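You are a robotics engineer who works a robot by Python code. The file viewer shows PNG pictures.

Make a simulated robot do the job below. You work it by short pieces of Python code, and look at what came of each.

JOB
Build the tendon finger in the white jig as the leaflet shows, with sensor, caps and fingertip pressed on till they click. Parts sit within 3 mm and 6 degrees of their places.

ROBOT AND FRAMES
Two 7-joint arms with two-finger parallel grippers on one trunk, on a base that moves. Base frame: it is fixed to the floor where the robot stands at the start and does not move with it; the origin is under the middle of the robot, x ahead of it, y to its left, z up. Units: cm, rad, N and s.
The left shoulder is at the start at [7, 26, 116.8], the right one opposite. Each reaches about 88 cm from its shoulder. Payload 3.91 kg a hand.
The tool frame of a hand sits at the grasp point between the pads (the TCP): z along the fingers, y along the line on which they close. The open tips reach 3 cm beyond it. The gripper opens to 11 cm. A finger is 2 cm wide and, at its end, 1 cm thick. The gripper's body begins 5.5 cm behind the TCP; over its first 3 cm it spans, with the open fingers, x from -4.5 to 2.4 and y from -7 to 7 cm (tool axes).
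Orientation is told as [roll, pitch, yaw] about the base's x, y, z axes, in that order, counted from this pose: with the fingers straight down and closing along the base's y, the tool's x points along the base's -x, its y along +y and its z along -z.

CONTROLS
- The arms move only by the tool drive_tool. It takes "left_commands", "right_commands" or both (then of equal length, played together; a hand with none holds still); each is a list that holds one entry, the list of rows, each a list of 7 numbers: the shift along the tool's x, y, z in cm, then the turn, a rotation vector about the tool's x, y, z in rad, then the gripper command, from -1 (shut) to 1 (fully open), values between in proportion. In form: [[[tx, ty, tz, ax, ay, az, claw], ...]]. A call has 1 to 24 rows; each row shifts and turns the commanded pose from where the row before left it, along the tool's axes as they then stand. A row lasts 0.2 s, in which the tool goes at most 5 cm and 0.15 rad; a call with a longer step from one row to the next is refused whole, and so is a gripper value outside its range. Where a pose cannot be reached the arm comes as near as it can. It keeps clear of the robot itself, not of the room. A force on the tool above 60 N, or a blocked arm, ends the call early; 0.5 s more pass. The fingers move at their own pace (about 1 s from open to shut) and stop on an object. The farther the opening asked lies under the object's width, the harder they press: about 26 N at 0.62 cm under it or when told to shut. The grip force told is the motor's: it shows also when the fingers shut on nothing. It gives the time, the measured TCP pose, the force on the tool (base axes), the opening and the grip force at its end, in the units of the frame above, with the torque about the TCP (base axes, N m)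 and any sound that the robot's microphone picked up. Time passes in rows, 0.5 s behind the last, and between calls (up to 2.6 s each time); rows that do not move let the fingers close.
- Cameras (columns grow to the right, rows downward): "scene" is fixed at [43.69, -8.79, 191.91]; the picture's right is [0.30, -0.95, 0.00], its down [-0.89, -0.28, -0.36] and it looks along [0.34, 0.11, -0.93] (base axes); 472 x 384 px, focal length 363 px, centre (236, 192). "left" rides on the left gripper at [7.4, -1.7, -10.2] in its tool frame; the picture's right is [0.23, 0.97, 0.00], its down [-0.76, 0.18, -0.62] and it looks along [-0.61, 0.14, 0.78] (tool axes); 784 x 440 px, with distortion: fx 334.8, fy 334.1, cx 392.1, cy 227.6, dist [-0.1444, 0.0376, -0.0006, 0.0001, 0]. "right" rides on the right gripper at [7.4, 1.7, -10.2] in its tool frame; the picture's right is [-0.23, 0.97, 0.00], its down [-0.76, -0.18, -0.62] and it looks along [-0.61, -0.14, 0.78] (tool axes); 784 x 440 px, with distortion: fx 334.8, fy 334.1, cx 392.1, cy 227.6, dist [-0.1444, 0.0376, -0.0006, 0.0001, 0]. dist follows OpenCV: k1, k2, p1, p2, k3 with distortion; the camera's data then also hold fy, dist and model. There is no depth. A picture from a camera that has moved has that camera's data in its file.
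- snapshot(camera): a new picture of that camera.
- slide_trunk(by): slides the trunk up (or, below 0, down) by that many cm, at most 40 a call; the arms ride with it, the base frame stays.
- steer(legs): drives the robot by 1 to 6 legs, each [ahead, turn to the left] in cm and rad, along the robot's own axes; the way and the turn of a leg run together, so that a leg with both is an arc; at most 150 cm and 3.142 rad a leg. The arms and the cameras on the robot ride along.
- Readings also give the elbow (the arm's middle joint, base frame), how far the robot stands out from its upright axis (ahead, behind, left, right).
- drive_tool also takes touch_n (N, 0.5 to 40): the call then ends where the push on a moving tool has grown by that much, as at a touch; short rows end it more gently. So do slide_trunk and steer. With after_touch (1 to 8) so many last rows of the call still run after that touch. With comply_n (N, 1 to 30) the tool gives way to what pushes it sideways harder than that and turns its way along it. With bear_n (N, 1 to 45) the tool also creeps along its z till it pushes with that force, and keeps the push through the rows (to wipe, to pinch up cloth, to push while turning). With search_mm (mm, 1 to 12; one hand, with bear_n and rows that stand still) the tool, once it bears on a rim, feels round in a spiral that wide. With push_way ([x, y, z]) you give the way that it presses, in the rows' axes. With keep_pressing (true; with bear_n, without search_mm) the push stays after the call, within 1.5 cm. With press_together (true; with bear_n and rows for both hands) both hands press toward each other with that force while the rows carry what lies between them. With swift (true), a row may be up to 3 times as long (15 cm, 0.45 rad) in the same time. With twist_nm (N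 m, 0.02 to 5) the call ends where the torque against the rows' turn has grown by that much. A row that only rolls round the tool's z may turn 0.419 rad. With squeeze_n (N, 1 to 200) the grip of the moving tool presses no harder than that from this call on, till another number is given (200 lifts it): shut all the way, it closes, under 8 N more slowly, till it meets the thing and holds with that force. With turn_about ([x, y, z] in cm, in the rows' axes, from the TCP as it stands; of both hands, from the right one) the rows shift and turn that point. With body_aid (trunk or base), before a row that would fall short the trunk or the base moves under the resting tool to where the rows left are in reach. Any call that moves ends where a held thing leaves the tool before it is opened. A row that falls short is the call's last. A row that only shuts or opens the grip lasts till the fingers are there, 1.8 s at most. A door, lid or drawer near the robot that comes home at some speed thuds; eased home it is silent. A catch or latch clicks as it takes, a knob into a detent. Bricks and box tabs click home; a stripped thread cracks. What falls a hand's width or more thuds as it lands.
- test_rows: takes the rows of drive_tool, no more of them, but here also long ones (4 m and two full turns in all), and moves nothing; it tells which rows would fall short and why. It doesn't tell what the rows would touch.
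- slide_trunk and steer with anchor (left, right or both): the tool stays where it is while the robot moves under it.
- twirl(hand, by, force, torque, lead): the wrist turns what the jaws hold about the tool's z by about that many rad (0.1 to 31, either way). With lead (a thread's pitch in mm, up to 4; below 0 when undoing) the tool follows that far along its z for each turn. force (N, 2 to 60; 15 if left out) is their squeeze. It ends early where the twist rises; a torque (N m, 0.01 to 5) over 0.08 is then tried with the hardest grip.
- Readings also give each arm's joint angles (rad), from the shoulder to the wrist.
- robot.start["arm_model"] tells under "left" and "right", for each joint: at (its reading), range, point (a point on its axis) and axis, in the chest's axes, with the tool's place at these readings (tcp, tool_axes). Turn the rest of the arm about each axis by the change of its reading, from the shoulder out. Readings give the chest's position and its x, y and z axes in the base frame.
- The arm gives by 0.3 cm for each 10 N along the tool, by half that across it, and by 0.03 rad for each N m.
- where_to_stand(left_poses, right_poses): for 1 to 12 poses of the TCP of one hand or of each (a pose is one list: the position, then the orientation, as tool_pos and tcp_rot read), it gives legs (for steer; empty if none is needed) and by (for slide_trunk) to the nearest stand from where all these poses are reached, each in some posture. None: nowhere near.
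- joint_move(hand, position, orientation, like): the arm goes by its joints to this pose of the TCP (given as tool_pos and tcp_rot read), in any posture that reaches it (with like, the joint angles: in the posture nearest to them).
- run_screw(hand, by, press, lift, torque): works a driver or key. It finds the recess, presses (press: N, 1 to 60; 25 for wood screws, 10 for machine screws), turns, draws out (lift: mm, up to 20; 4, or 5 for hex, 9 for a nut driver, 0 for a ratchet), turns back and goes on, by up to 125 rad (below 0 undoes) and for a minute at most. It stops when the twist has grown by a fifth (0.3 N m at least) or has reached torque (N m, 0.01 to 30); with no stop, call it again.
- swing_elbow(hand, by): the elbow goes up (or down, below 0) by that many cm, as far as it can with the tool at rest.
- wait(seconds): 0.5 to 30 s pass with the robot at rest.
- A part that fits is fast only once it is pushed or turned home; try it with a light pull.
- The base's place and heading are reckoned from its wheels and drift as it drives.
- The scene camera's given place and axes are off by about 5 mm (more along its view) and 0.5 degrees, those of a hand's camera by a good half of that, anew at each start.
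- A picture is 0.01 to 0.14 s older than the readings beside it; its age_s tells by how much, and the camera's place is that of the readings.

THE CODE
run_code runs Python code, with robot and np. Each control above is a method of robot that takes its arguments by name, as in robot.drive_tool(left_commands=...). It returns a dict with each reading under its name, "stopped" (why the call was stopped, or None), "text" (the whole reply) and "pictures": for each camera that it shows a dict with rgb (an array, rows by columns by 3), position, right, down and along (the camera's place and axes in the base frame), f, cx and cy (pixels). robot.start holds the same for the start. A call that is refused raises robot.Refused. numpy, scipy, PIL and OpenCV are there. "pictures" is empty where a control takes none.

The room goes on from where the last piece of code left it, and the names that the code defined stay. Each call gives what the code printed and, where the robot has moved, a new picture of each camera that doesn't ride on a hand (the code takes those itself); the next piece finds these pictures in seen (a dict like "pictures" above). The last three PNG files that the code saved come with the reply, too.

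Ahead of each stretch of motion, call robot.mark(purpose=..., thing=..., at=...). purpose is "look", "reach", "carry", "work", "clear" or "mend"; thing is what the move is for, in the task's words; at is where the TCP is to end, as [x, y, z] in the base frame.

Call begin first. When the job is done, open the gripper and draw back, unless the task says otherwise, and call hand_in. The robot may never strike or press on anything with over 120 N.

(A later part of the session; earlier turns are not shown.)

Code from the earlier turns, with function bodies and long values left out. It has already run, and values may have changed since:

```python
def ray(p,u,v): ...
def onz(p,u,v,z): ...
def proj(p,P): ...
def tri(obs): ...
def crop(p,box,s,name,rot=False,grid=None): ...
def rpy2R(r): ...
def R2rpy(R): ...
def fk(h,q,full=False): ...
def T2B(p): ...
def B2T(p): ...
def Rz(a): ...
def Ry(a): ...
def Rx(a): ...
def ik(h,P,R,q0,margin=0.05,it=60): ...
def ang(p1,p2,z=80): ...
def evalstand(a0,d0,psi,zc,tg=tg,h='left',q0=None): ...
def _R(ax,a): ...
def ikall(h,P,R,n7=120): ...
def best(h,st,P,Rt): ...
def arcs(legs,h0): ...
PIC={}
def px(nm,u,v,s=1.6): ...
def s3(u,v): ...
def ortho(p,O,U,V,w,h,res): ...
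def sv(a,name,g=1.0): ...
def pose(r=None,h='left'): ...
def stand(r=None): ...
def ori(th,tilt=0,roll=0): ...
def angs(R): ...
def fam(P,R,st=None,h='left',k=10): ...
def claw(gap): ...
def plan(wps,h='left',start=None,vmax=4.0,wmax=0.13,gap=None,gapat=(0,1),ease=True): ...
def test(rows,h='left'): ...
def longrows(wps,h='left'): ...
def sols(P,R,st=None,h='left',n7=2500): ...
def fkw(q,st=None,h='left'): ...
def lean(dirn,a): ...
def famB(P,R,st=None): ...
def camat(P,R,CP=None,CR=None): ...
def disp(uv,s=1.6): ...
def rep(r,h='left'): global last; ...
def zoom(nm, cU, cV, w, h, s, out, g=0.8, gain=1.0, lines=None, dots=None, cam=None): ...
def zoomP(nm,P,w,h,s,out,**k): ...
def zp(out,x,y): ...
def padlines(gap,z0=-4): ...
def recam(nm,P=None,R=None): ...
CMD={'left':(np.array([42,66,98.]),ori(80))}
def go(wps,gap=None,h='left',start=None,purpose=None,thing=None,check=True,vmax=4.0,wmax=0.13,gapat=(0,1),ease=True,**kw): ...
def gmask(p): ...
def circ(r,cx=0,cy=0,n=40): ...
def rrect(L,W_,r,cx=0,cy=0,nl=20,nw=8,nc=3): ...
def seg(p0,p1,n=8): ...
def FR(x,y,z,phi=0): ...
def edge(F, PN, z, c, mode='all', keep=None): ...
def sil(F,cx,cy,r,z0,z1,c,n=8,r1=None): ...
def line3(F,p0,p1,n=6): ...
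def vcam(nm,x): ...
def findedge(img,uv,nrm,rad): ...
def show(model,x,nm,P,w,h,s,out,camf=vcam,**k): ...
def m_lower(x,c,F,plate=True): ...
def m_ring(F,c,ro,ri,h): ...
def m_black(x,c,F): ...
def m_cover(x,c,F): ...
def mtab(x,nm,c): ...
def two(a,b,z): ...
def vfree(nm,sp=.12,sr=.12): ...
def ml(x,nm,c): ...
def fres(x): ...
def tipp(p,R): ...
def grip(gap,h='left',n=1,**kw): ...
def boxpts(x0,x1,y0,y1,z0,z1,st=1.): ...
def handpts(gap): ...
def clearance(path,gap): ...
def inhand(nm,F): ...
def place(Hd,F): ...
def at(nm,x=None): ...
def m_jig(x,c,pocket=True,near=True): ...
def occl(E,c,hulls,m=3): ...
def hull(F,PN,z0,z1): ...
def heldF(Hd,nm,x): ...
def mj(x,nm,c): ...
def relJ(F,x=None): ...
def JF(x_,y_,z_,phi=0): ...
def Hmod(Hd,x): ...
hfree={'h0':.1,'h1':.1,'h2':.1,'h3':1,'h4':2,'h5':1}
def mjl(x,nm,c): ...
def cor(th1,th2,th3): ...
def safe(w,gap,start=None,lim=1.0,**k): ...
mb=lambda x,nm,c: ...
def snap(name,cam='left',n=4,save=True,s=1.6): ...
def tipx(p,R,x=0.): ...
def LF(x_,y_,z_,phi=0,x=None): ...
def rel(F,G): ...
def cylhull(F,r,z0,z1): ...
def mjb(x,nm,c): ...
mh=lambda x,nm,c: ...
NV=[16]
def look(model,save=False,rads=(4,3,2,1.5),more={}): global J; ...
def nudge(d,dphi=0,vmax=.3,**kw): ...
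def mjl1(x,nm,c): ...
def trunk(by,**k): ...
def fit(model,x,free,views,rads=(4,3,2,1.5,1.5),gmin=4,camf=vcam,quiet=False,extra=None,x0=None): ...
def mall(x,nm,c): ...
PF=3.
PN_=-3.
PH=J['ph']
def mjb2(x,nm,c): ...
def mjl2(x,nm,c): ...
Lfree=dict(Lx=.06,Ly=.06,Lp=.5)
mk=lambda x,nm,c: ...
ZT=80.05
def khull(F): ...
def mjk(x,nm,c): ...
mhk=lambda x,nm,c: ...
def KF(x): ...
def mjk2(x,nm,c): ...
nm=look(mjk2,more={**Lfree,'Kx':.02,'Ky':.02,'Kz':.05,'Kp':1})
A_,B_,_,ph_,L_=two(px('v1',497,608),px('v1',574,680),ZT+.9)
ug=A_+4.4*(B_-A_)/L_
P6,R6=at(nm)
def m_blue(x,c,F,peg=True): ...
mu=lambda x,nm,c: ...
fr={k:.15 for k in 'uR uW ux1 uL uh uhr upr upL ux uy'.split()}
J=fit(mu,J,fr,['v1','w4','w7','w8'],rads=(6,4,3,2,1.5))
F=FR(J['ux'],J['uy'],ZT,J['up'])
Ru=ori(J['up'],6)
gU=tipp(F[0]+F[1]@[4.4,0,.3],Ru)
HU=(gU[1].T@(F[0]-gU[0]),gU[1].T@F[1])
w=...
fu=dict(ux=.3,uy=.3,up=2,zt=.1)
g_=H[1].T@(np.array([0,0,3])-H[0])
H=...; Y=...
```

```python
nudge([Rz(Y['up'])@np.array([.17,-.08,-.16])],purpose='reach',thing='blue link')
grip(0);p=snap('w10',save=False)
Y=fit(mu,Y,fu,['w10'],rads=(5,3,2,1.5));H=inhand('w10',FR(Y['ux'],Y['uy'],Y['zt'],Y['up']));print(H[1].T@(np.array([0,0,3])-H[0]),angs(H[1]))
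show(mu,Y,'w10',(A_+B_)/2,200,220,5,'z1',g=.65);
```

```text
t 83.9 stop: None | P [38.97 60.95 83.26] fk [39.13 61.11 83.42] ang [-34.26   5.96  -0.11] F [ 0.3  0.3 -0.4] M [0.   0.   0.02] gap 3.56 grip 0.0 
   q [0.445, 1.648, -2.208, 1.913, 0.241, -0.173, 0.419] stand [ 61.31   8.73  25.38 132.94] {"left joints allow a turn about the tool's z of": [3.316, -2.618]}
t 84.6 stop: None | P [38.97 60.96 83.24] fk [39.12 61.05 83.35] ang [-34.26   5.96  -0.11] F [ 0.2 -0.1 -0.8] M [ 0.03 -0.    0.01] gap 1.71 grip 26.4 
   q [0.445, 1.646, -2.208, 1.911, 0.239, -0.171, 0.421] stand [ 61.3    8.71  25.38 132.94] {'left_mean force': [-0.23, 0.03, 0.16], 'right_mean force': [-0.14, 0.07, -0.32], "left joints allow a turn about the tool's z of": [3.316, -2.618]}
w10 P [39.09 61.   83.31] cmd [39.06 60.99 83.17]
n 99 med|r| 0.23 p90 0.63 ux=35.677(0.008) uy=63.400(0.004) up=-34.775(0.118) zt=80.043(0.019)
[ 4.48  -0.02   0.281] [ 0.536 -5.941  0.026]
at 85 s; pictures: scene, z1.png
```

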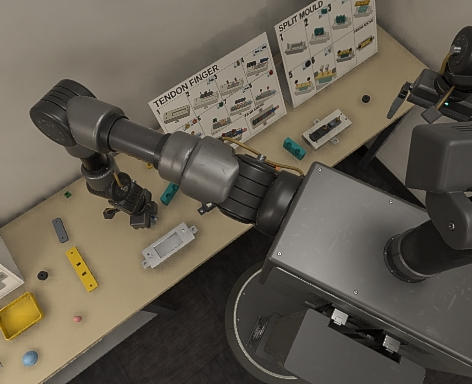

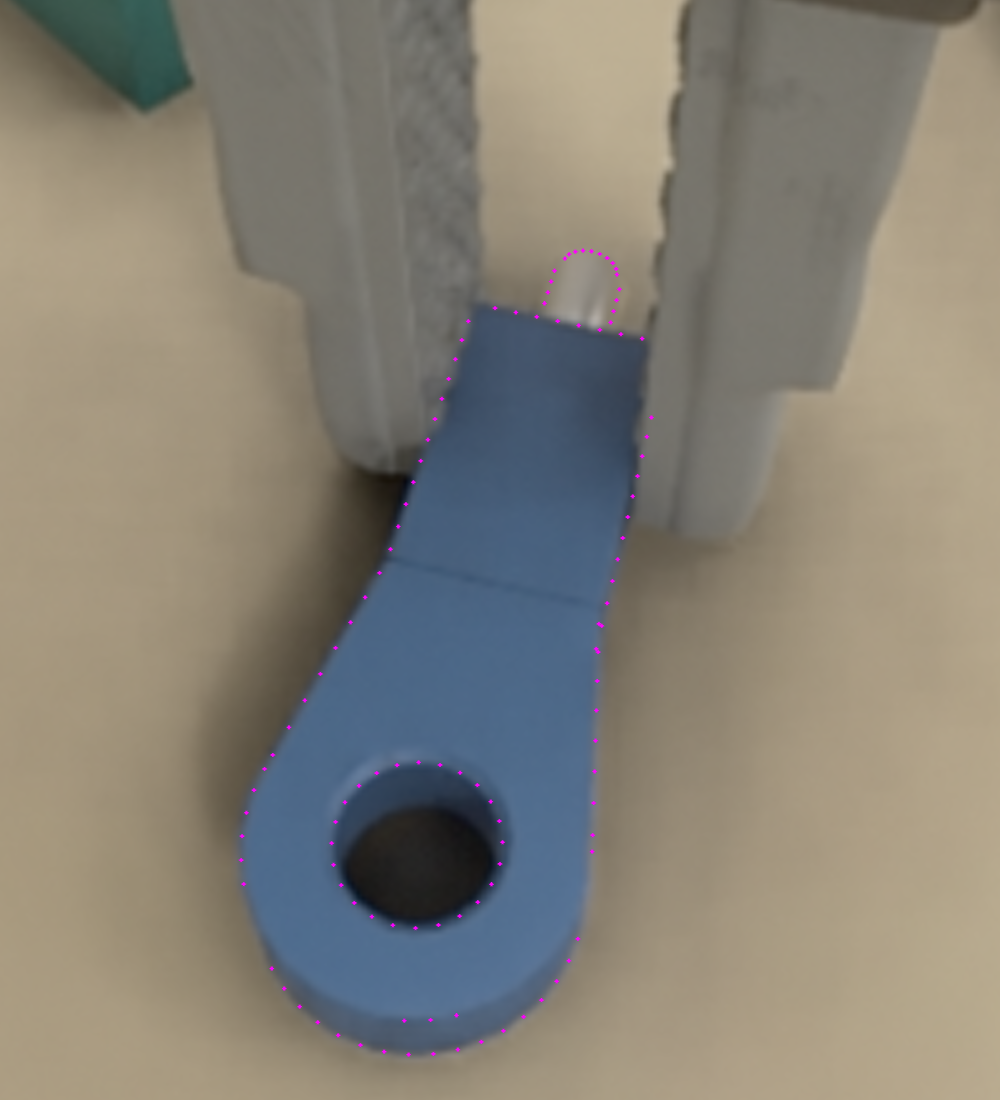

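```python
HU=H;P6,R6=at('w10')
w=[(P6+[.3,0,4],R6),((46,60.5,91.3),lean(110,5)@ori(-28)),((58,60.5,92),lean(88,6)@ori(-20)),((72,58.5,92),lean(60,4)@ori(-12)),((95,53,92),ori(-3,4)),place(HU,LF(PF-.3,0,PH+2.2)),place(HU,LF(PF,0,PH+.7))]
safe(w,1.8,(P6,R6),vmax=4.6,wmax=.14)
r=go(w,start=(P6,R6),vmax=4.6,wmax=.14,purpose='carry',thing='blue link')
def uhull(F): return hull(F,(np.vstack([circ(1.3,n=16)[0],[(5,.9),(5,-.9),(6,.35),(6,-.35)]]),None),0,.9)
def mju(x,nm,c): return occl(mjk2(x,nm,c),c,[uhull(heldF(HU,nm,x))])
nm=look(mju,save=True,rads=(6,4,3,2,1.5))
mhu=lambda x,nm,c:m_blue(x,c,heldF(Hmod(HU,x),nm,x))
Y=fit(mhu,J,dict(h0=.1,h1=.1,h5=1),[nm],rads=(3,2,1.5))
print(rel(heldF(HU,nm,J),LF(PF,0,PH)),rel(heldF(Hmod(HU,Y),nm,J),LF(PF,0,PH)))
show(lambda x,nm,c:mju(x,nm,c)+mhu(x,nm,c),Y,nm,(112,51,84),240,200,4.5,'z1',g=.8);
```

```text
20 {'leaf': 5.4, 'leaf2': 13.6, 'leaf3': 30.0, 'wall': 17.4, 'table': 1.8}
t 89.2 stop: None | P [113.81  50.84  89.6 ] fk [113.97  50.79  89.72] ang [-0.34  6.13  0.06] F [ 0.4 -0.6 -1. ] M [-0.04 -0.    0.01] gap 1.68 grip 26.2 
   q [1.335, 0.126, -1.758, 0.756, -1.147, -0.03, 1.77] stand [ 61.32   8.73  25.38 132.99] {"left joints allow a turn about the tool's z of": [5.236, -4.538]}
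v29 P [113.9   50.85  89.64] cmd [113.82  50.96  89.79]
n 67 med|r| 0.07 p90 0.52 v29_0=-0.076(0.014) v29_1=-0.008(0.016) v29_2=-0.035(0.018) v29_3=-0.009(0.111) v29_4=0.004(0.105) v29_5=0.048(0.084)
n 100 med|r| 0.22 p90 0.72 h0=-0.001(0.004) h1=-0.028(0.004) h5=-0.041(0.110)
(array([ 0.021, -0.1  ,  0.51 ]), array([ 0.11, -0.17, -0.24])) (array([ 0.022, -0.128,  0.51 ]), array([ 0.11, -0.17, -0.2 ]))
at 89 s; pictures: scene, v29.png, z1.png
```

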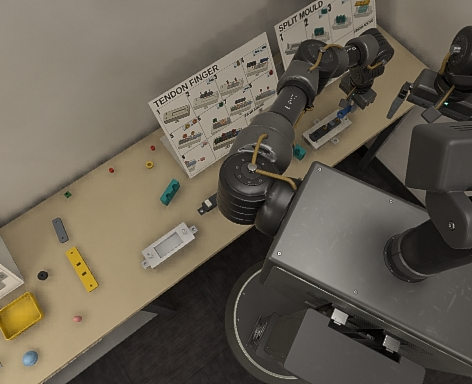

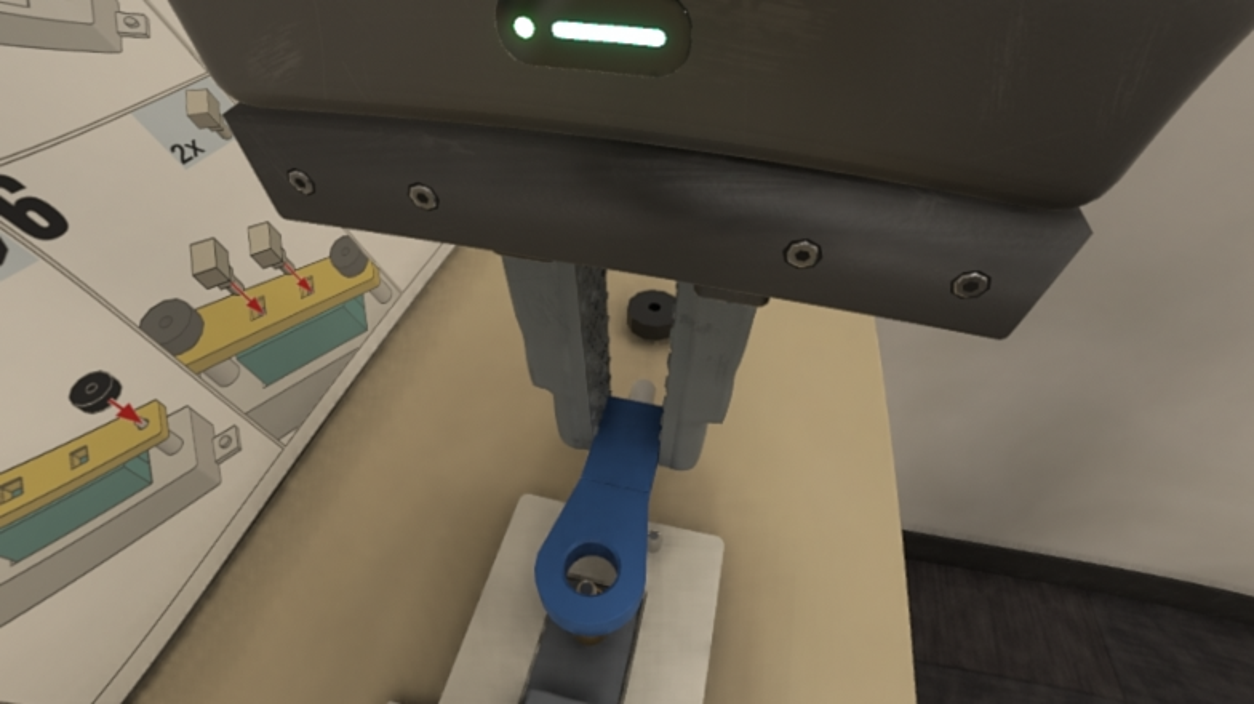

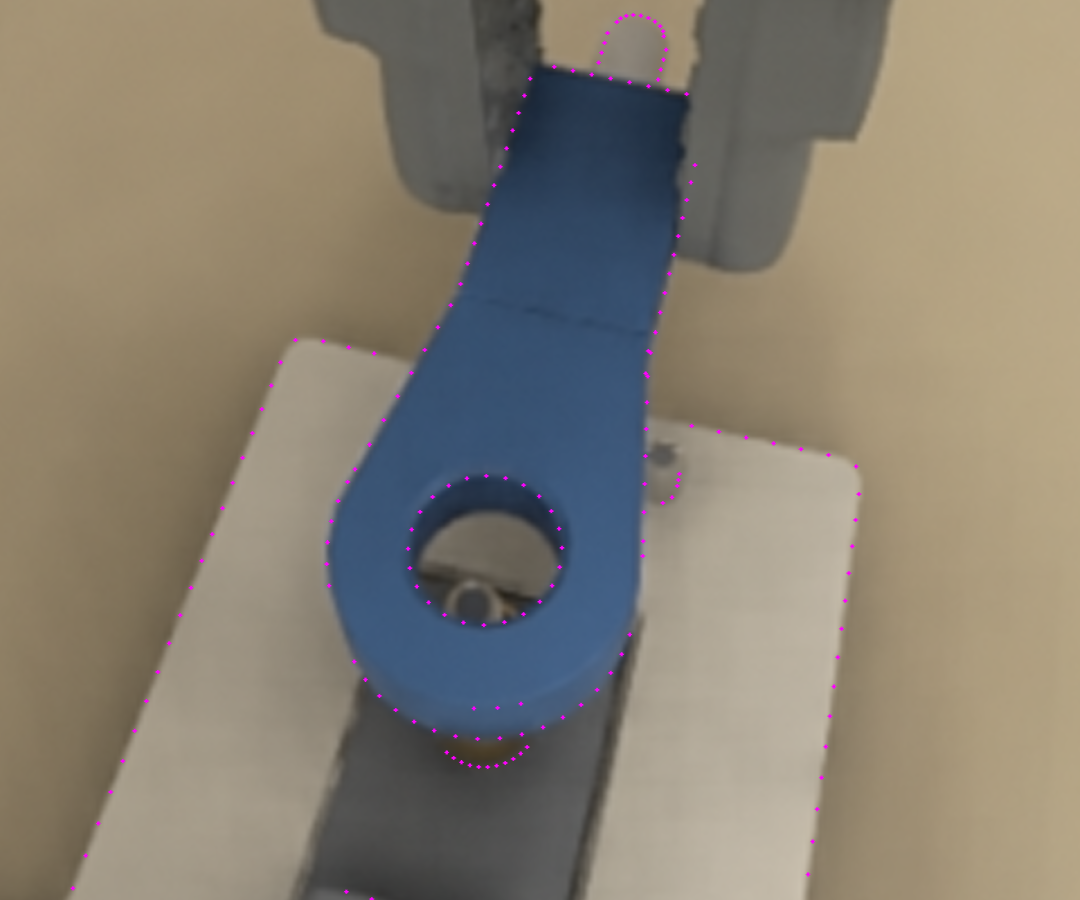

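```python
HU=Hmod(HU,Y)
nudge([(0,.09,-.5),(0,.09,-1.9)],dphi=.3,vmax=.5,purpose='carry',thing='blue link')
nm=look(mju);o,a_=rel(heldF(HU,nm,J),LF(PF,0,2.2));print(o,a_,rel(heldF(HU,nm,J),JF(3,0,0)))
show(lambda x,nm,c:mjl2(x,nm,c),J,nm,(110,51,84),160,160,5,'z2',g=.7);
if np.hypot(*o[:2])<.15:
    c=-.7*o[:2]
    nudge([(*c,-.15),(*c,-.6),(*c,-o[2]-2.0)],vmax=.3,touch_n=3,purpose='carry',thing='blue link')
    nm=look(mju);print(rel(heldF(HU,nm,J),LF(PF,0,.5)),rel(heldF(HU,nm,J),JF(3,0,0)))
    Y=fit(mhu,J,hfree,[nm],rads=(5,3,2,1.5));print(rel(heldF(Hmod(HU,Y),nm,J),LF(PF,0,.5)))
zoomP(nm,(111.5,51,83),240,240,4.5,'z1',g=.7);
```

```text
t 90.7 stop: None | P [113.8   50.79  87.81] fk [113.89  50.93  87.98] ang [0.23 6.07 0.11] F [-0.   0.2 -0.7] M [ 0.04 -0.04  0.01] gap 1.68 grip 25.9 
   q [1.306, 0.105, -1.772, 0.695, -1.119, -0.021, 1.747] stand [ 61.34   8.68  25.38 132.99] {"left joints allow a turn about the tool's z of": [5.236, -4.538]}
v30 P [113.9   50.85  87.83] cmd [113.82  51.05  87.89]
n 68 med|r| 0.07 p90 0.45 v30_0=-0.119(0.010) v30_1=-0.017(0.012) v30_2=0.010(0.014) v30_3=-0.062(0.105) v30_4=0.002(0.089) v30_5=0.040(0.065)
[-0.03  -0.171  0.405] [ 0.1  -0.14  0.34] (array([-0.055, -0.15 ,  2.245]), array([ 0.1 , -0.14,  0.01]))
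at 91 s; pictures: scene, z2.png, z1.png
```

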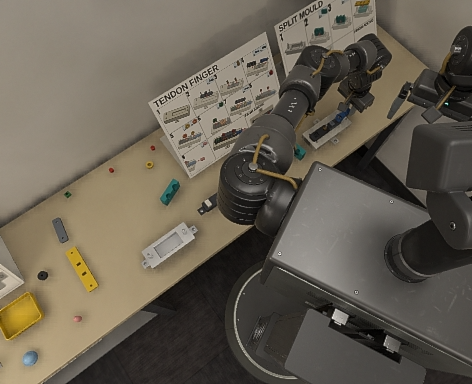

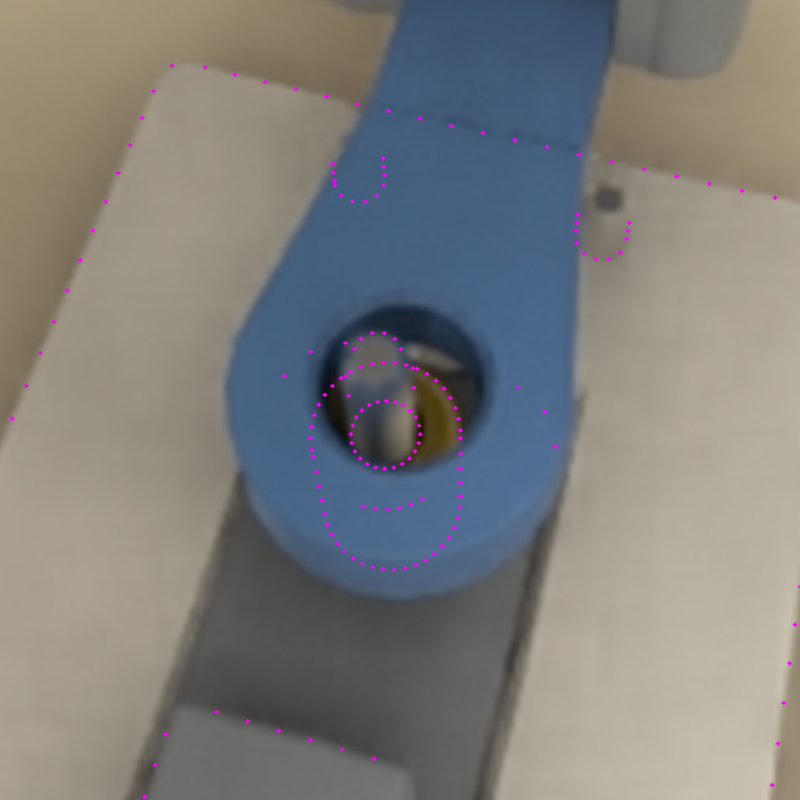

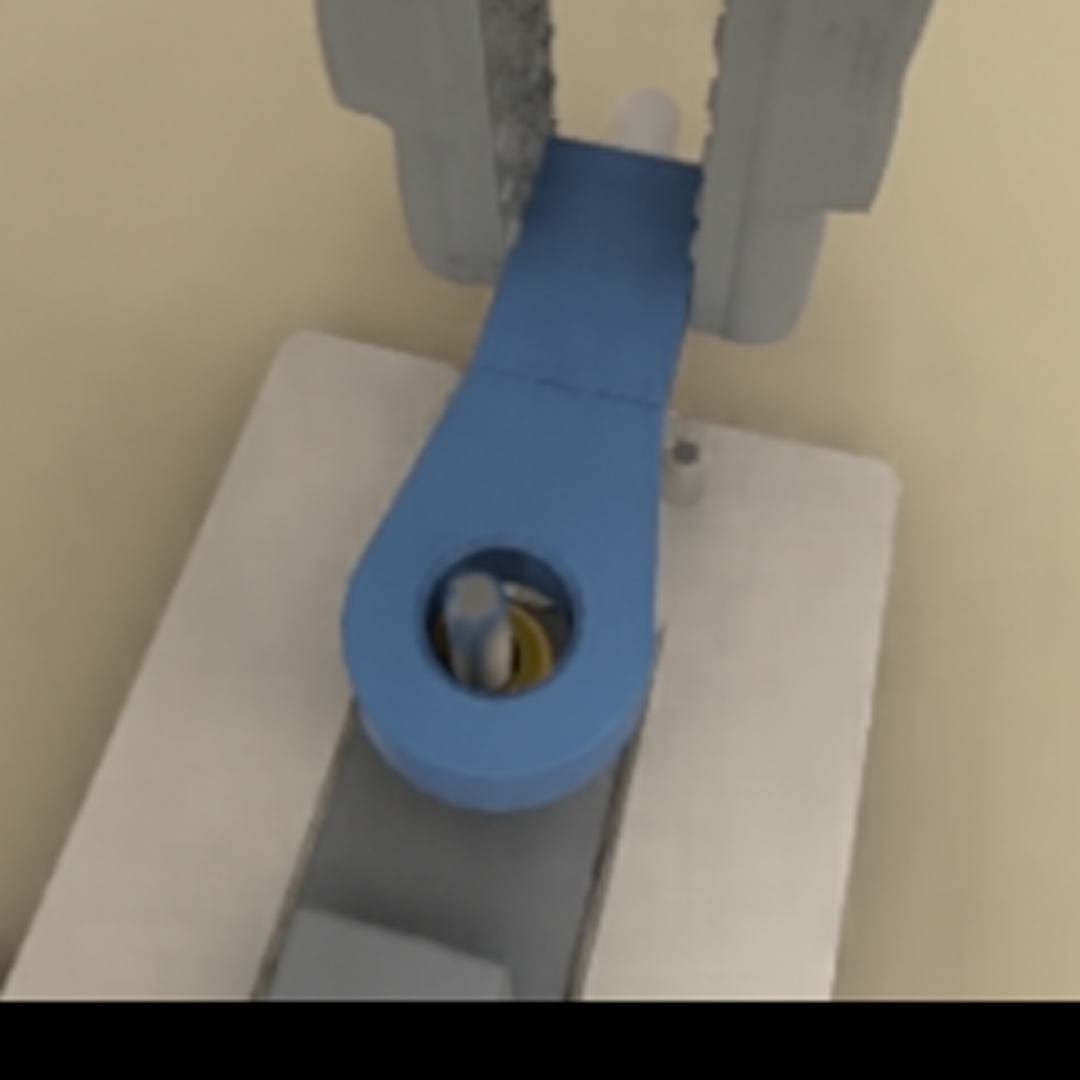

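```python
nudge([(.04,.16,-.25)],vmax=.2,purpose='carry',thing='blue link')
nm=look(mju);o,a_=rel(heldF(HU,nm,J),LF(PF,0,2.2));print(o,a_,rel(heldF(HU,nm,J),JF(3,0,0)))
if np.hypot(*o[:2])<.13:
    c=-.7*o[:2]
    nudge([(*c,-.15),(*c,-.6),(*c,-o[2]-2.0)],vmax=.3,touch_n=3,purpose='carry',thing='blue link')
    nm=look(mju);print(rel(heldF(HU,nm,J),LF(PF,0,.5)),rel(heldF(HU,nm,J),JF(3,0,0)))
    Y=fit(mhu,J,hfree,[nm],rads=(5,3,2,1.5));print(rel(heldF(Hmod(HU,Y),nm,J),LF(PF,0,.5)))
zoomP(nm,(111.5,51,83),240,240,4.5,'z1',g=.7);
```

```text
t 91.7 stop: None | P [113.82  51.06  87.64] fk [113.93  51.01  87.75] ang [0.23 6.07 0.11] F [ 0.2  0.6 -0.3] M [ 0.    0.01 -0.03] gap 1.68 grip 26.1 
   q [1.302, 0.099, -1.775, 0.677, -1.114, -0.014, 1.737] stand [ 61.32   8.7   25.38 132.99] {"left joints allow a turn about the tool's z of": [5.236, -4.538]}
v31 P [113.91  51.08  87.67] cmd [113.86  51.21  87.64]
n 69 med|r| 0.08 p90 0.34 v31_0=-0.113(0.010) v31_1=-0.026(0.012) v31_2=-0.056(0.014) v31_3=-0.058(0.104) v31_4=-0.012(0.088) v31_5=0.056(0.064)
[-0.01   0.042  0.178] [ 0.07 -0.12  0.33] (array([-0.033,  0.063,  2.018]), array([ 0.07, -0.12,  0.  ]))
t 94.2 stop: stopped in row 10 (left hand): the force on the tool changed by as much as was asked; the commanded pose now lies on the row's line, as far along as the tool got | P [113.77  50.87  85.81] fk [113.94  50.86  85.73] ang [0.23 6.07 0.11] F [-0.  -0.9  0.2] M [ 0.03 -0.01  0.01] gap 1.68 grip 26.4 
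   q [1.267, 0.059, -1.798, 0.581, -1.079, 0.016, 1.693] stand [ 61.32   8.7   25.38 132.98] {"left joints allow a turn about the tool's z of": [5.236, -5.76], 'stopped in row 10 (left hand)': "the force on the tool changed by as much as was asked; the commanded pose now lies on the row's line, as far along as the tool got"}
v32 P [113.9   50.93  85.71] cmd [113.77  50.87  85.81]
n 72 med|r| 0.11 p90 0.50 v32_0=-0.074(0.007) v32_1=0.041(0.008) v32_2=-0.006(0.012) v32_3=-0.062(0.093) v32_4=-0.103(0.083) v32_5=-0.043(0.059)
(array([ 0.018, -0.036, -0.037]), array([ 0.06, -0.23,  0.27])) (array([-0.005, -0.014,  0.103]), array([ 0.06, -0.23, -0.06]))
n 96 med|r| 0.23 p90 1.24 h0=-0.002(0.009) h1=-0.015(0.008) h2=-0.027(0.032) h3=0.237(0.547) h4=0.239(0.277) h5=-0.667(0.135)
(array([ 0.018, -0.051, -0.009]), array([-0.25,  0.01,  0.91]))
at 94 s; pictures: scene, z1.png
```

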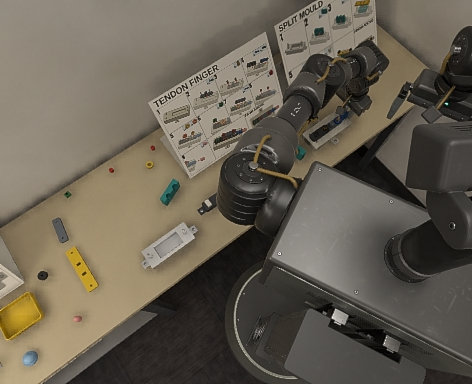

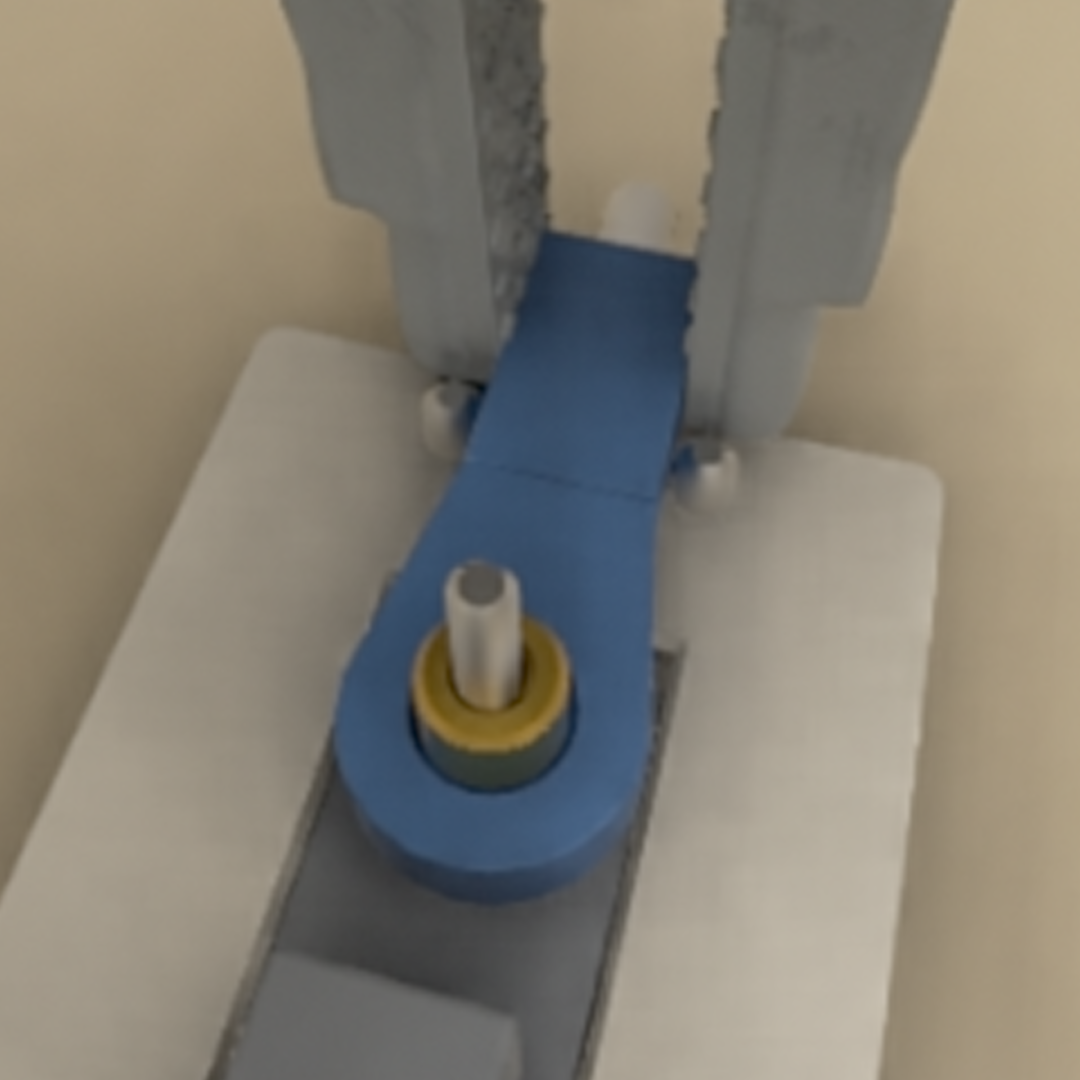

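```python
robot.mark(purpose='clear',thing='blue link',at=T2B(CMD['left'][0]).round(1).tolist())
grip(3.2)
def UF(x): return LF(PF+x['Ux'],x['Uy'],x['lh']+x['Uz'],x['Up'],x=x)
def mju2(x,nm,c):
    F=UF(x);b=LF(PF,0,x['lh'],x=x)
    return occl(mjk2(x,nm,c),c,[uhull(F)],1)+occl(m_blue(x,c,F),c,[cylhull(b,.6,.9,1.7),cylhull(b,.25,1.7,3.4),hull(LF(0,0,0,x=x),rrect(1.36,1.8,0,nl=1,nw=1,nc=1),.5,2.2)],1)+m_ring(b,c,x['bro'],x['bri'],x['buh'])[:1]+[sil(b,0,0,.25,1.9,3.1,c)]
J.update(Ux=0,Uy=0,Uz=-.03,Up=0)
nm=look(mju2,more={**Lfree,'Ux':.02,'Uy':.02,'Uz':.05,'Up':1})
P6,R6=at(nm)
w=[(P6+[0,0,4],R6),((106,51,91),ori(0,4)),((90,51.1,90),ori(0,1)),tipp((81.5,51.1,83.2),ori(0))]
r=go(w,start=(P6,R6),gap=5.2,gapat=(.2,.9),vmax=4,purpose='reach',thing='orange pulley')
p=snap('w11')
def blob(nm,P,test_,r=70):
    p=PIC[nm];u,v=proj(p,np.array(P,float))[0];R_,G_,B_=p['rgb'].transpose(2,0,1);m=test_(R_,G_,B_)&(gmask(p)==0)
    yy,xx=np.nonzero(m);k=np.hypot(xx-u,yy-v)<r;return onz(p,xx[k].mean(),yy[k].mean(),P[2]),k.sum()
c_,n_=blob('w11',(81.5,51.1,80.5),lambda R,G,B:(R>1.6*G)&(R>60));print(c_,n_)
mo=lambda x,nm,c:m_ring(FR(x['ox'],x['oy'],x['zt']),c,x['oro'],x['ori'],x['oh'])
J.update(ox=c_[0],oy=c_[1],oro=1.6,ori=.63,oh=.75)
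J=fit(mo,J,dict(ox=.3,oy=.3,oro=.2,ori=.05,oh=.1),['w11'],rads=(8,5,3,2,1.5))
show(mo,J,'w11',c_,140,140,7,'z1');
```

```text
t 94.7 stop: None | P [113.76  50.92  85.6 ] fk [113.92  50.9   85.77] ang [0.23 6.07 0.11] F [-0.7 -0.6  0. ] M [ 0.04 -0.01  0.  ] gap 3.18 grip 0.0 
   q [1.267, 0.063, -1.794, 0.588, -1.079, 0.01, 1.696] stand [ 61.32   8.7   25.38 132.99] {'left_mean force': [0.42, -0.04, 0.1], 'right_mean force': [-0.01, -0.52, -0.25], "left joints allow a turn about the tool's z of": [5.236, -5.76]}
v33 P [113.88  50.9   85.68] cmd [113.77  50.87  85.81]
n 220 med|r| 0.21 p90 1.08 v33_0=-0.091(0.013) v33_1=-0.003(0.009) v33_2=-0.009(0.013) v33_3=0.016(0.101) v33_4=0.005(0.101) v33_5=0.040(0.066) Lx=-0.008(0.012) Ly=0.003(0.011) Lp=-0.439(0.189) Ux=0.007(0.009) Uy=-0.019(0.007) Uz=-0.031(0.020) Up=0.582(0.209)
t 97.7 stop: None | P [81.31 51.37 86.41] fk [81.49 51.44 86.51] ang [-0.06 -0.23 -0.17] F [0.  0.5 0.1] M [-0.01 -0.01  0.  ] gap 5.28 grip 0.1 
   q [1.201, 0.817, -1.864, 2.047, -1.164, -0.475, 2.293] stand [ 61.31   8.73  25.38 132.91] {"left joints allow a turn about the tool's z of": [5.411, -0.698]}
w11 P [81.42 51.47 86.44] cmd [81.5 51.1 86.2]
[81.732 51.273 80.5  ] 2476
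n 83 med|r| 0.22 p90 0.52 ox=81.786(0.013) oy=51.279(0.005) oro=1.583(0.006) ori=0.614(0.007) oh=0.810(0.031)
at 98 s; pictures: scene, w11.png, z1.png
```

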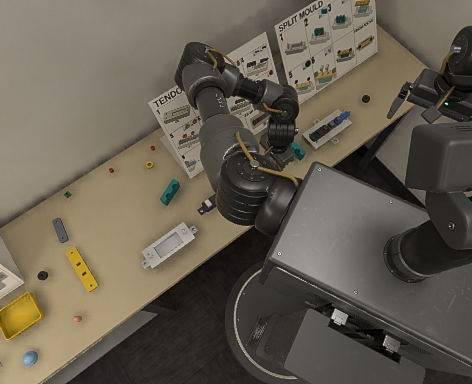

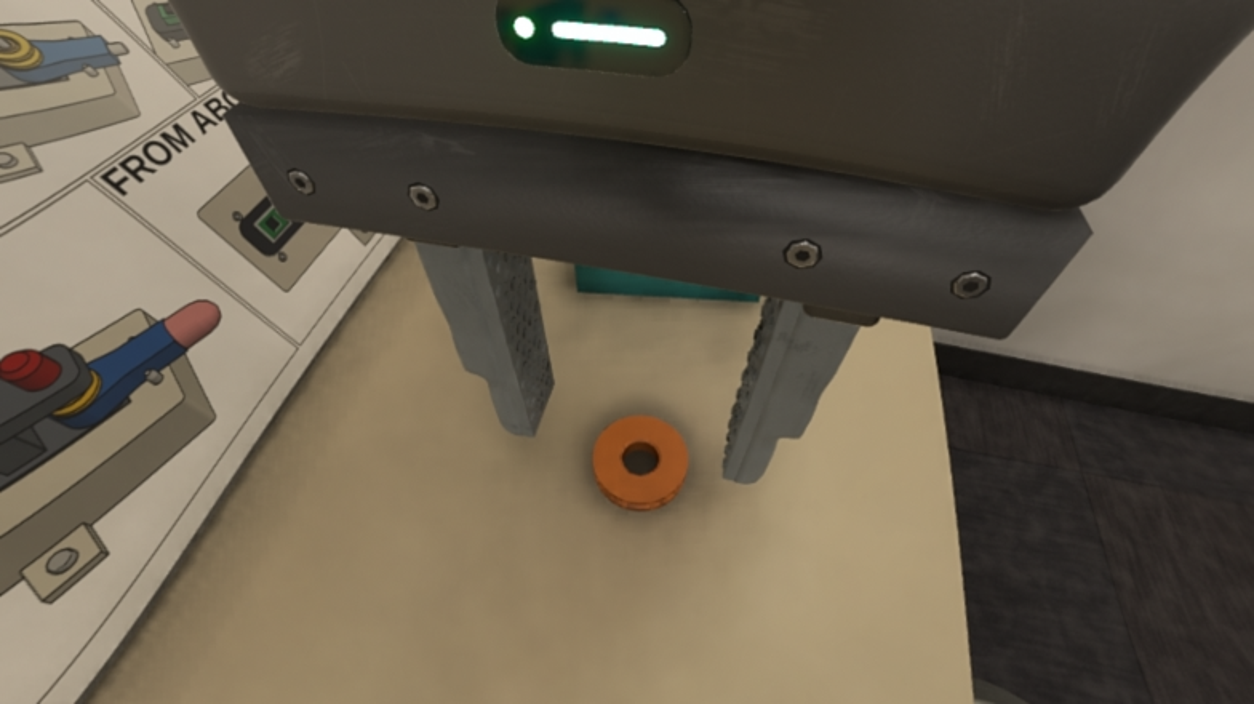

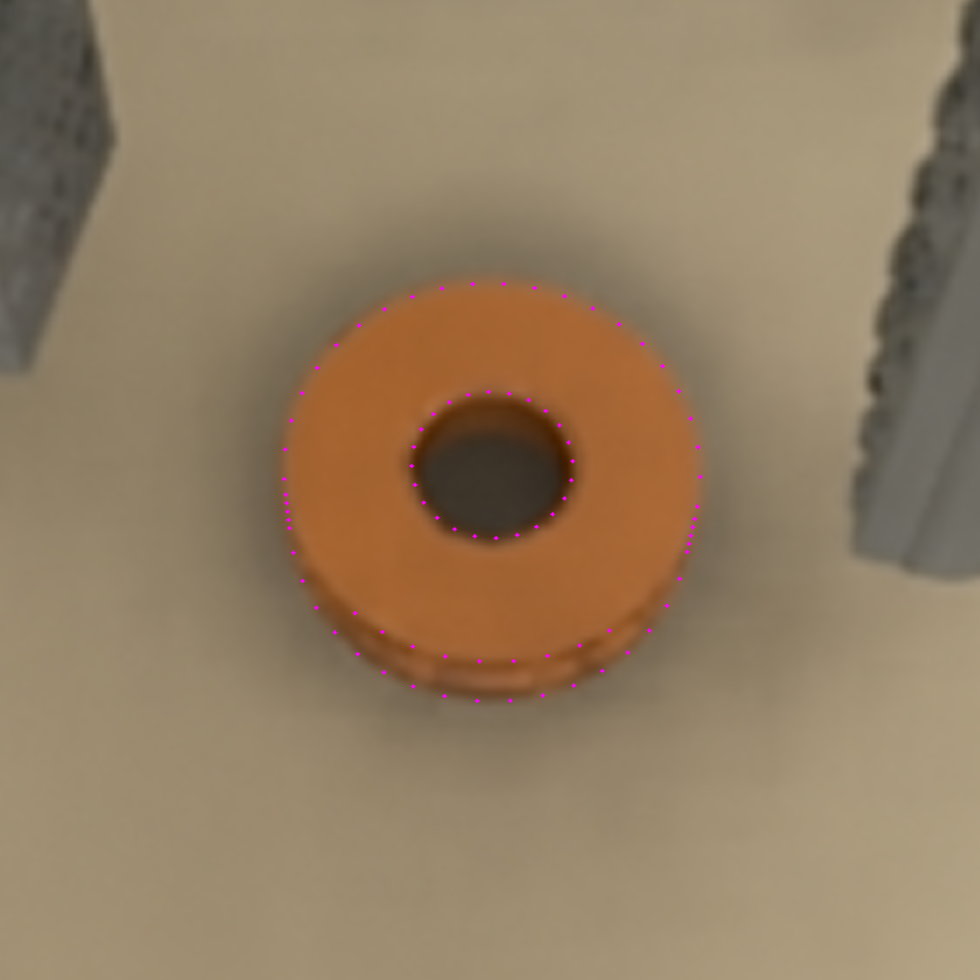

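```python
J.update(oro=1.595,ori=.62,oh=.77)
fo=dict(ox=.3,oy=.3,zt=.08)
Y=fit(mo,J,fo,['w11'],rads=(2,1.5))
r=go([tipp((Y['ox'],Y['oy'],ZT+.1),ori(0))],start=at('w11'),vmax=.6,touch_n=3,purpose='reach',thing='orange pulley')
p=snap('w12',save=False)
Y=fit(mo,Y,fo,['w12'],rads=(8,5,3,2,1.5));H=inhand('w12',FR(Y['ox'],Y['oy'],Y['zt'],0));print(H[0])
if abs(H[0][1])<.3 and abs(H[0][0])<.35 and H[0][2]<3.2:
    grip(0);p=snap('w13',save=False)
    Y=fit(mo,Y,fo,['w13'],rads=(5,3,2,1.5));H=inhand('w13',FR(Y['ox'],Y['oy'],Y['zt'],0));print(H[0])
    show(mo,Y,'w13',c_,140,140,6,'z1',g=.7)
```

```text
n 83 med|r| 0.23 p90 0.54 ox=81.819(0.017) oy=51.285(0.005) zt=80.011(0.037)
t 99.7 stop: None | P [81.8  50.91 83.06] fk [81.91 50.88 83.1 ] ang [-0.06 -0.23 -0.11] F [0.1 0.6 0.8] M [ 0.01 -0.01  0.02] gap 5.28 grip 0.0 
   q [1.127, 0.78, -1.866, 1.948, -1.094, -0.504, 2.215] stand [ 61.32   8.7   25.38 132.91] {"left joints allow a turn about the tool's z of": [5.236, -0.698]}
w12 P [81.87 50.94 82.99] cmd [81.82 51.29 83.15]
n 82 med|r| 0.26 p90 0.79 ox=81.790(0.015) oy=51.223(0.005) zt=79.965(0.027)
[0.066 0.282 3.029]
t 100.7 stop: None | P [81.78 50.89 83.05] fk [81.89 50.9  83.12] ang [-0.11 -0.    0.  ] F [ 0.3 -0.9  0.9] M [-0.02 -0.04  0.  ] gap 3.07 grip 25.9 
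   q [1.127, 0.78, -1.866, 1.95, -1.096, -0.508, 2.217] stand [ 61.32   8.7   25.38 132.91] {'left_mean force': [-0.04, 0.2, 0.61], 'right_mean force': [-0.33, -0.08, -0.31], "left joints allow a turn about the tool's z of": [5.236, -0.698]}
w13 P [81.85 50.94 83.  ] cmd [81.82 51.29 83.15]
n 60 med|r| 0.33 p90 0.83 ox=81.756(0.018) oy=50.944(0.007) zt=79.973(0.035)
[ 0.091 -0.002  3.029]
at 101 s; pictures: scene, z1.png
```

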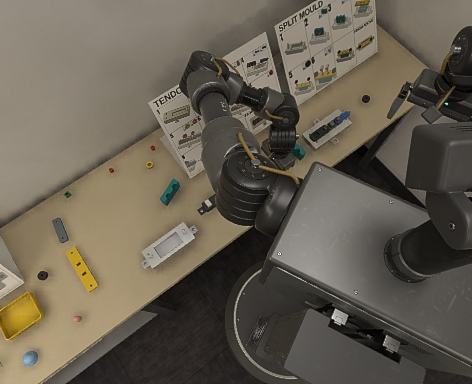

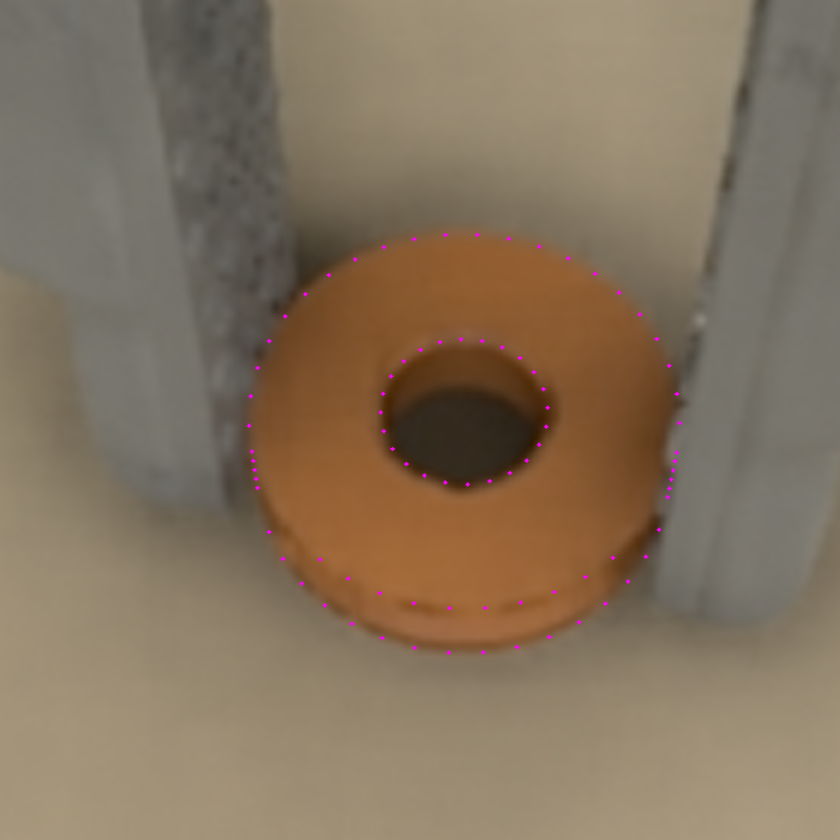

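```python
ZT=80.0;J['zt']=ZT
HO=H;P6,R6=at('w13')
w=[(P6+[.3,0,3.5],R6),((88,51,89.8),ori(0)),((99,51,91.2),ori(0)),place(HO,LF(PN_-.2,0,PH+1.8)),place(HO,LF(PN_,0,PH+.6))]
r=go(w,start=(P6,R6),vmax=3.2,purpose='carry',thing='orange pulley')
def mjo(x,nm,c): return occl(mju2(x,nm,c),c,[cylhull(heldF(HO,nm,x),1.6,0,.8)])
nm=look(mjo,rads=(6,4,3,2,1.5))
mho=lambda x,nm,c:m_ring(heldF(Hmod(HO,x),nm,x),c,x['oro'],x['ori'],x['oh'])
Y=fit(mho,J,dict(h0=.1,h1=.1,h4=2),[nm],rads=(3,2,1.5))
o,a_=rel(heldF(Hmod(HO,Y),nm,J),LF(PN_,0,PH));print(rel(heldF(HO,nm,J),LF(PN_,0,PH)),o,a_)
show(lambda x,nm,c:mjo(x,nm,c)+mho(x,nm,c),Y,nm,(103,51,84),240,260,4,'z1',g=.8)
if np.hypot(*o[:2])<.4 and abs(Y['h4'])<3:
    c=-.8*o[:2]
    nudge([(*c,-.4),(*c,-o[2]-1.66+.3)],vmax=.45,touch_n=3,purpose='carry',thing='orange pulley')
    nm=look(mjo);o,a_=rel(heldF(HO,nm,J),LF(PN_,0,2.2));print(o,a_)
    show(lambda x,nm,c:mjl2(x,nm,c),J,nm,(103.6,51,84),140,140,6,'z2',g=.7)
```

```text
t 103.3 stop: None | P [103.35  50.97  89.55] fk [103.53  50.99  89.67] ang [-0.57 -0.11  0.23] F [ 0.5  0.5 -0.4] M [ 0.02 -0.02 -0.01] gap 3.07 grip 26.1 
   q [1.361, 0.37, -1.81, 1.312, -1.218, -0.113, 2.063] stand [ 61.3    8.73  25.38 132.98] {"left joints allow a turn about the tool's z of": [5.411, -1.047]}
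v34 P [103.47  51.02  89.57] cmd [103.76  51.04  89.45]
n 278 med|r| 0.19 p90 0.78 v34_0=-0.049(0.011) v34_1=-0.045(0.009) v34_2=-0.041(0.011) v34_3=0.055(0.070) v34_4=-0.012(0.079) v34_5=0.053(0.030)
n 55 med|r| 0.19 p90 0.43 h0=-0.007(0.007) h1=0.002(0.006) h4=-2.980(0.481)
(array([-0.331, -0.055,  0.683]), array([0.29, 0.01, 0.19])) [-0.323 -0.054  0.683] [ 0.28 -2.97  0.18]
t 105.1 stop: None | P [103.9   50.97  87.44] fk [104.09  50.95  87.67] ang [-0.57 -0.11  0.23] F [-0.9  0.4 -0.4] M [0.02 0.   0.01] gap 3.07 grip 25.7 
   q [1.328, 0.342, -1.822, 1.237, -1.183, -0.113, 2.019] stand [ 61.33   8.69  25.38 132.98] {"left joints allow a turn about the tool's z of": [5.411, -1.047]}
v35 P [103.99  51.01  87.56] cmd [104.01  51.08  87.41]
n 244 med|r| 0.19 p90 0.82 v35_0=-0.025(0.008) v35_1=-0.010(0.007) v35_2=0.009(0.009) v35_3=0.060(0.067) v35_4=-0.029(0.079) v35_5=0.072(0.032)
[ 0.212 -0.02   0.375] [ 0.28 -0.04  0.25]
at 105 s; pictures: scene, z1.png, z2.png
```

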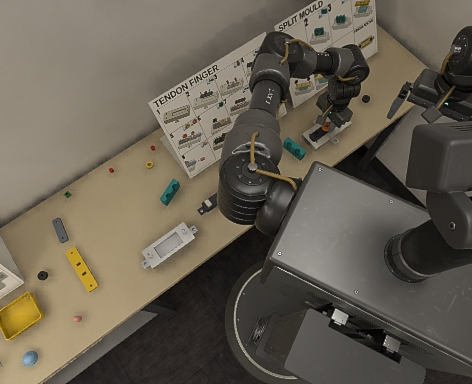

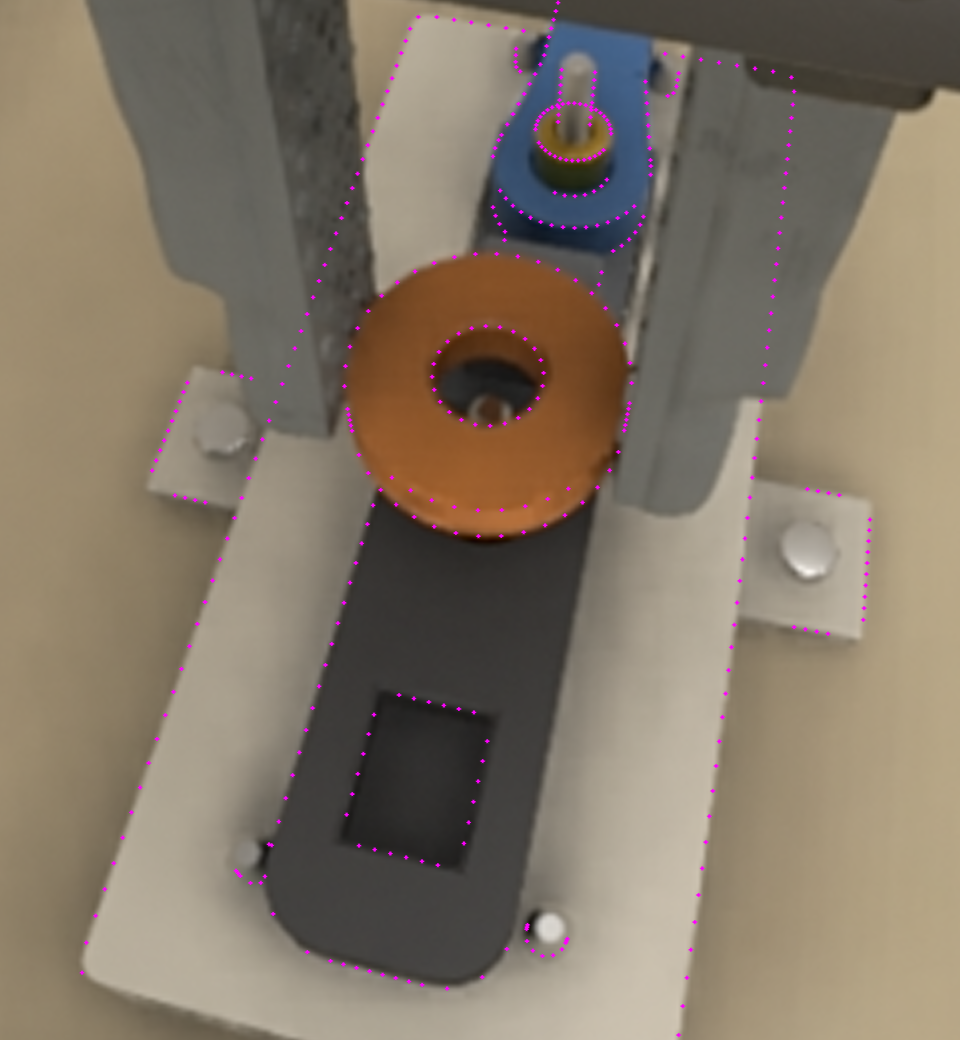

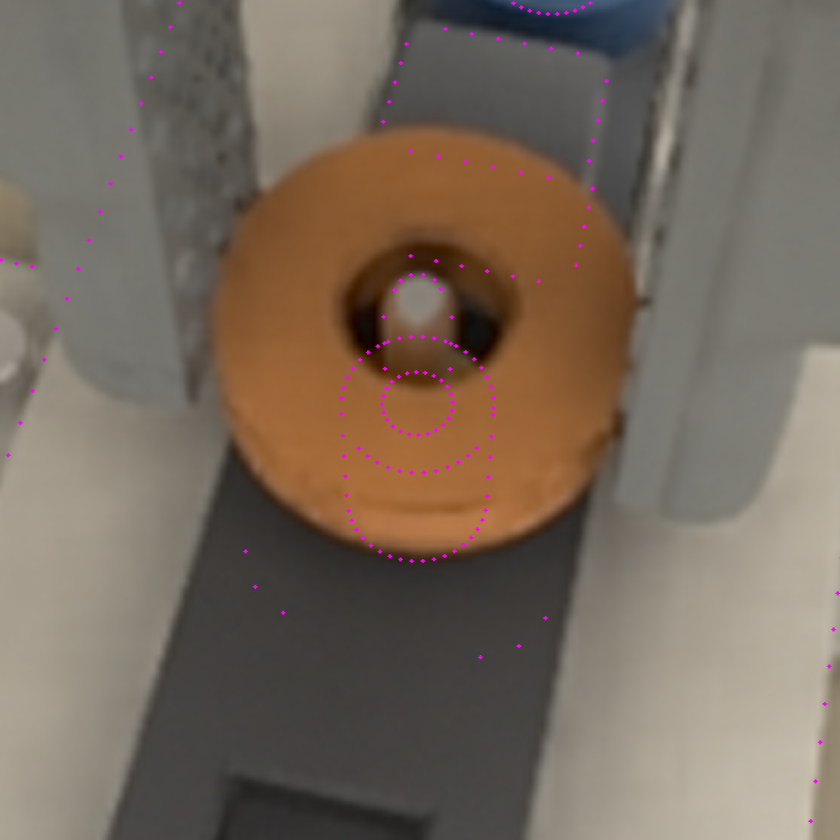

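```python
def settle_on(Hd,model,target,thing,o,tol=.12,zstop=.15,n=2):
    for i in range(n):
        if np.hypot(*o[:2])<tol: break
        c=-.85*o[:2];nudge([(*c,-max(0,o[2]-zstop))],vmax=.2,purpose='carry',thing=thing)
        nm=look(model);o,a_=rel(heldF(Hd,nm,J),target());print('  offset',o,a_)
    return o
o=settle_on(HO,mjo,lambda:LF(PN_,0,2.2),'orange pulley',o)
if np.hypot(*o[:2])<.13:
    c=-.7*o[:2]
    nudge([(*c,-.15),(*c,-.5),(*c,-o[2]-1.15)],vmax=.2,touch_n=4,purpose='carry',thing='orange pulley')
    nm=look(mjo);print(rel(heldF(HO,nm,J),LF(PN_,0,1.4)))
zoomP('v%d'%NV[0],(103.6,51,84),180,180,5,'z1',g=.7);
```

```text
t 105.9 stop: None | P [103.77  51.2   87.35] fk [103.96  51.21  87.51] ang [-0.57 -0.11  0.23] F [-0.1 -0.3 -0.7] M [ 0.    0.   -0.01] gap 3.07 grip 26.0 
   q [1.325, 0.347, -1.822, 1.236, -1.18, -0.115, 2.012] stand [ 61.32   8.7   25.38 132.98] {"left joints allow a turn about the tool's z of": [5.411, -1.047]}
v36 P [103.85  51.21  87.38] cmd [103.83  51.1   87.18]
n 229 med|r| 0.20 p90 0.60 v36_0=-0.031(0.008) v36_1=-0.038(0.006) v36_2=-0.038(0.009) v36_3=0.126(0.065) v36_4=-0.028(0.079) v36_5=0.110(0.033)
  offset [0.066 0.145 0.157] [ 0.28 -0.01  0.23]
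t 106.3 stop: None | P [103.75  51.16  87.24] fk [103.87  51.07  87.32] ang [-0.57 -0.11  0.23] F [-0.4  0.4 -0.1] M [ 0.   -0.04 -0.01] gap 3.07 grip 25.8 
   q [1.321, 0.346, -1.822, 1.236, -1.178, -0.117, 2.014] stand [ 61.32   8.69  25.38 132.98] {"left joints allow a turn about the tool's z of": [5.411, -1.047]}
v37 P [103.83  51.15  87.24] cmd [103.78  50.98  87.18]
n 216 med|r| 0.18 p90 0.74 v37_0=-0.061(0.008) v37_1=-0.023(0.007) v37_2=-0.027(0.009) v37_3=0.063(0.068) v37_4=-0.001(0.079) v37_5=0.111(0.035)
  offset [0.009 0.102 0.025] [0.3  0.   0.27]
t 108.3 stop: stopped in row 7 (left hand): the force on the tool changed by as much as was asked; the commanded pose now lies on the row's line, as far along as the tool got | P [103.81  50.84  86.45] fk [103.88  50.98  86.51] ang [-0.57 -0.11  0.23] F [-0.5  0.   0.1] M [ 0.    0.01 -0.04] gap 3.07 grip 25.7 
   q [1.307, 0.337, -1.826, 1.216, -1.166, -0.122, 2.004] stand [ 61.31   8.7   25.38 132.98] {"left joints allow a turn about the tool's z of": [5.411, -1.222], 'stopped in row 7 (left hand)': "the force on the tool changed by as much as was asked; the commanded pose now lies on the row's line, as far along as the tool got"}
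v38 P [103.86  50.92  86.43] cmd [103.81  50.84  86.45]
n 192 med|r| 0.22 p90 0.82 v38_0=-0.105(0.007) v38_1=0.016(0.006) v38_2=-0.005(0.009) v38_3=-0.194(0.070) v38_4=-0.086(0.079) v38_5=0.142(0.041)
(array([ 0.002, -0.1  ,  0.04 ]), array([-0.  , -0.08,  0.25]))
at 108 s; pictures: scene, z1.png
```

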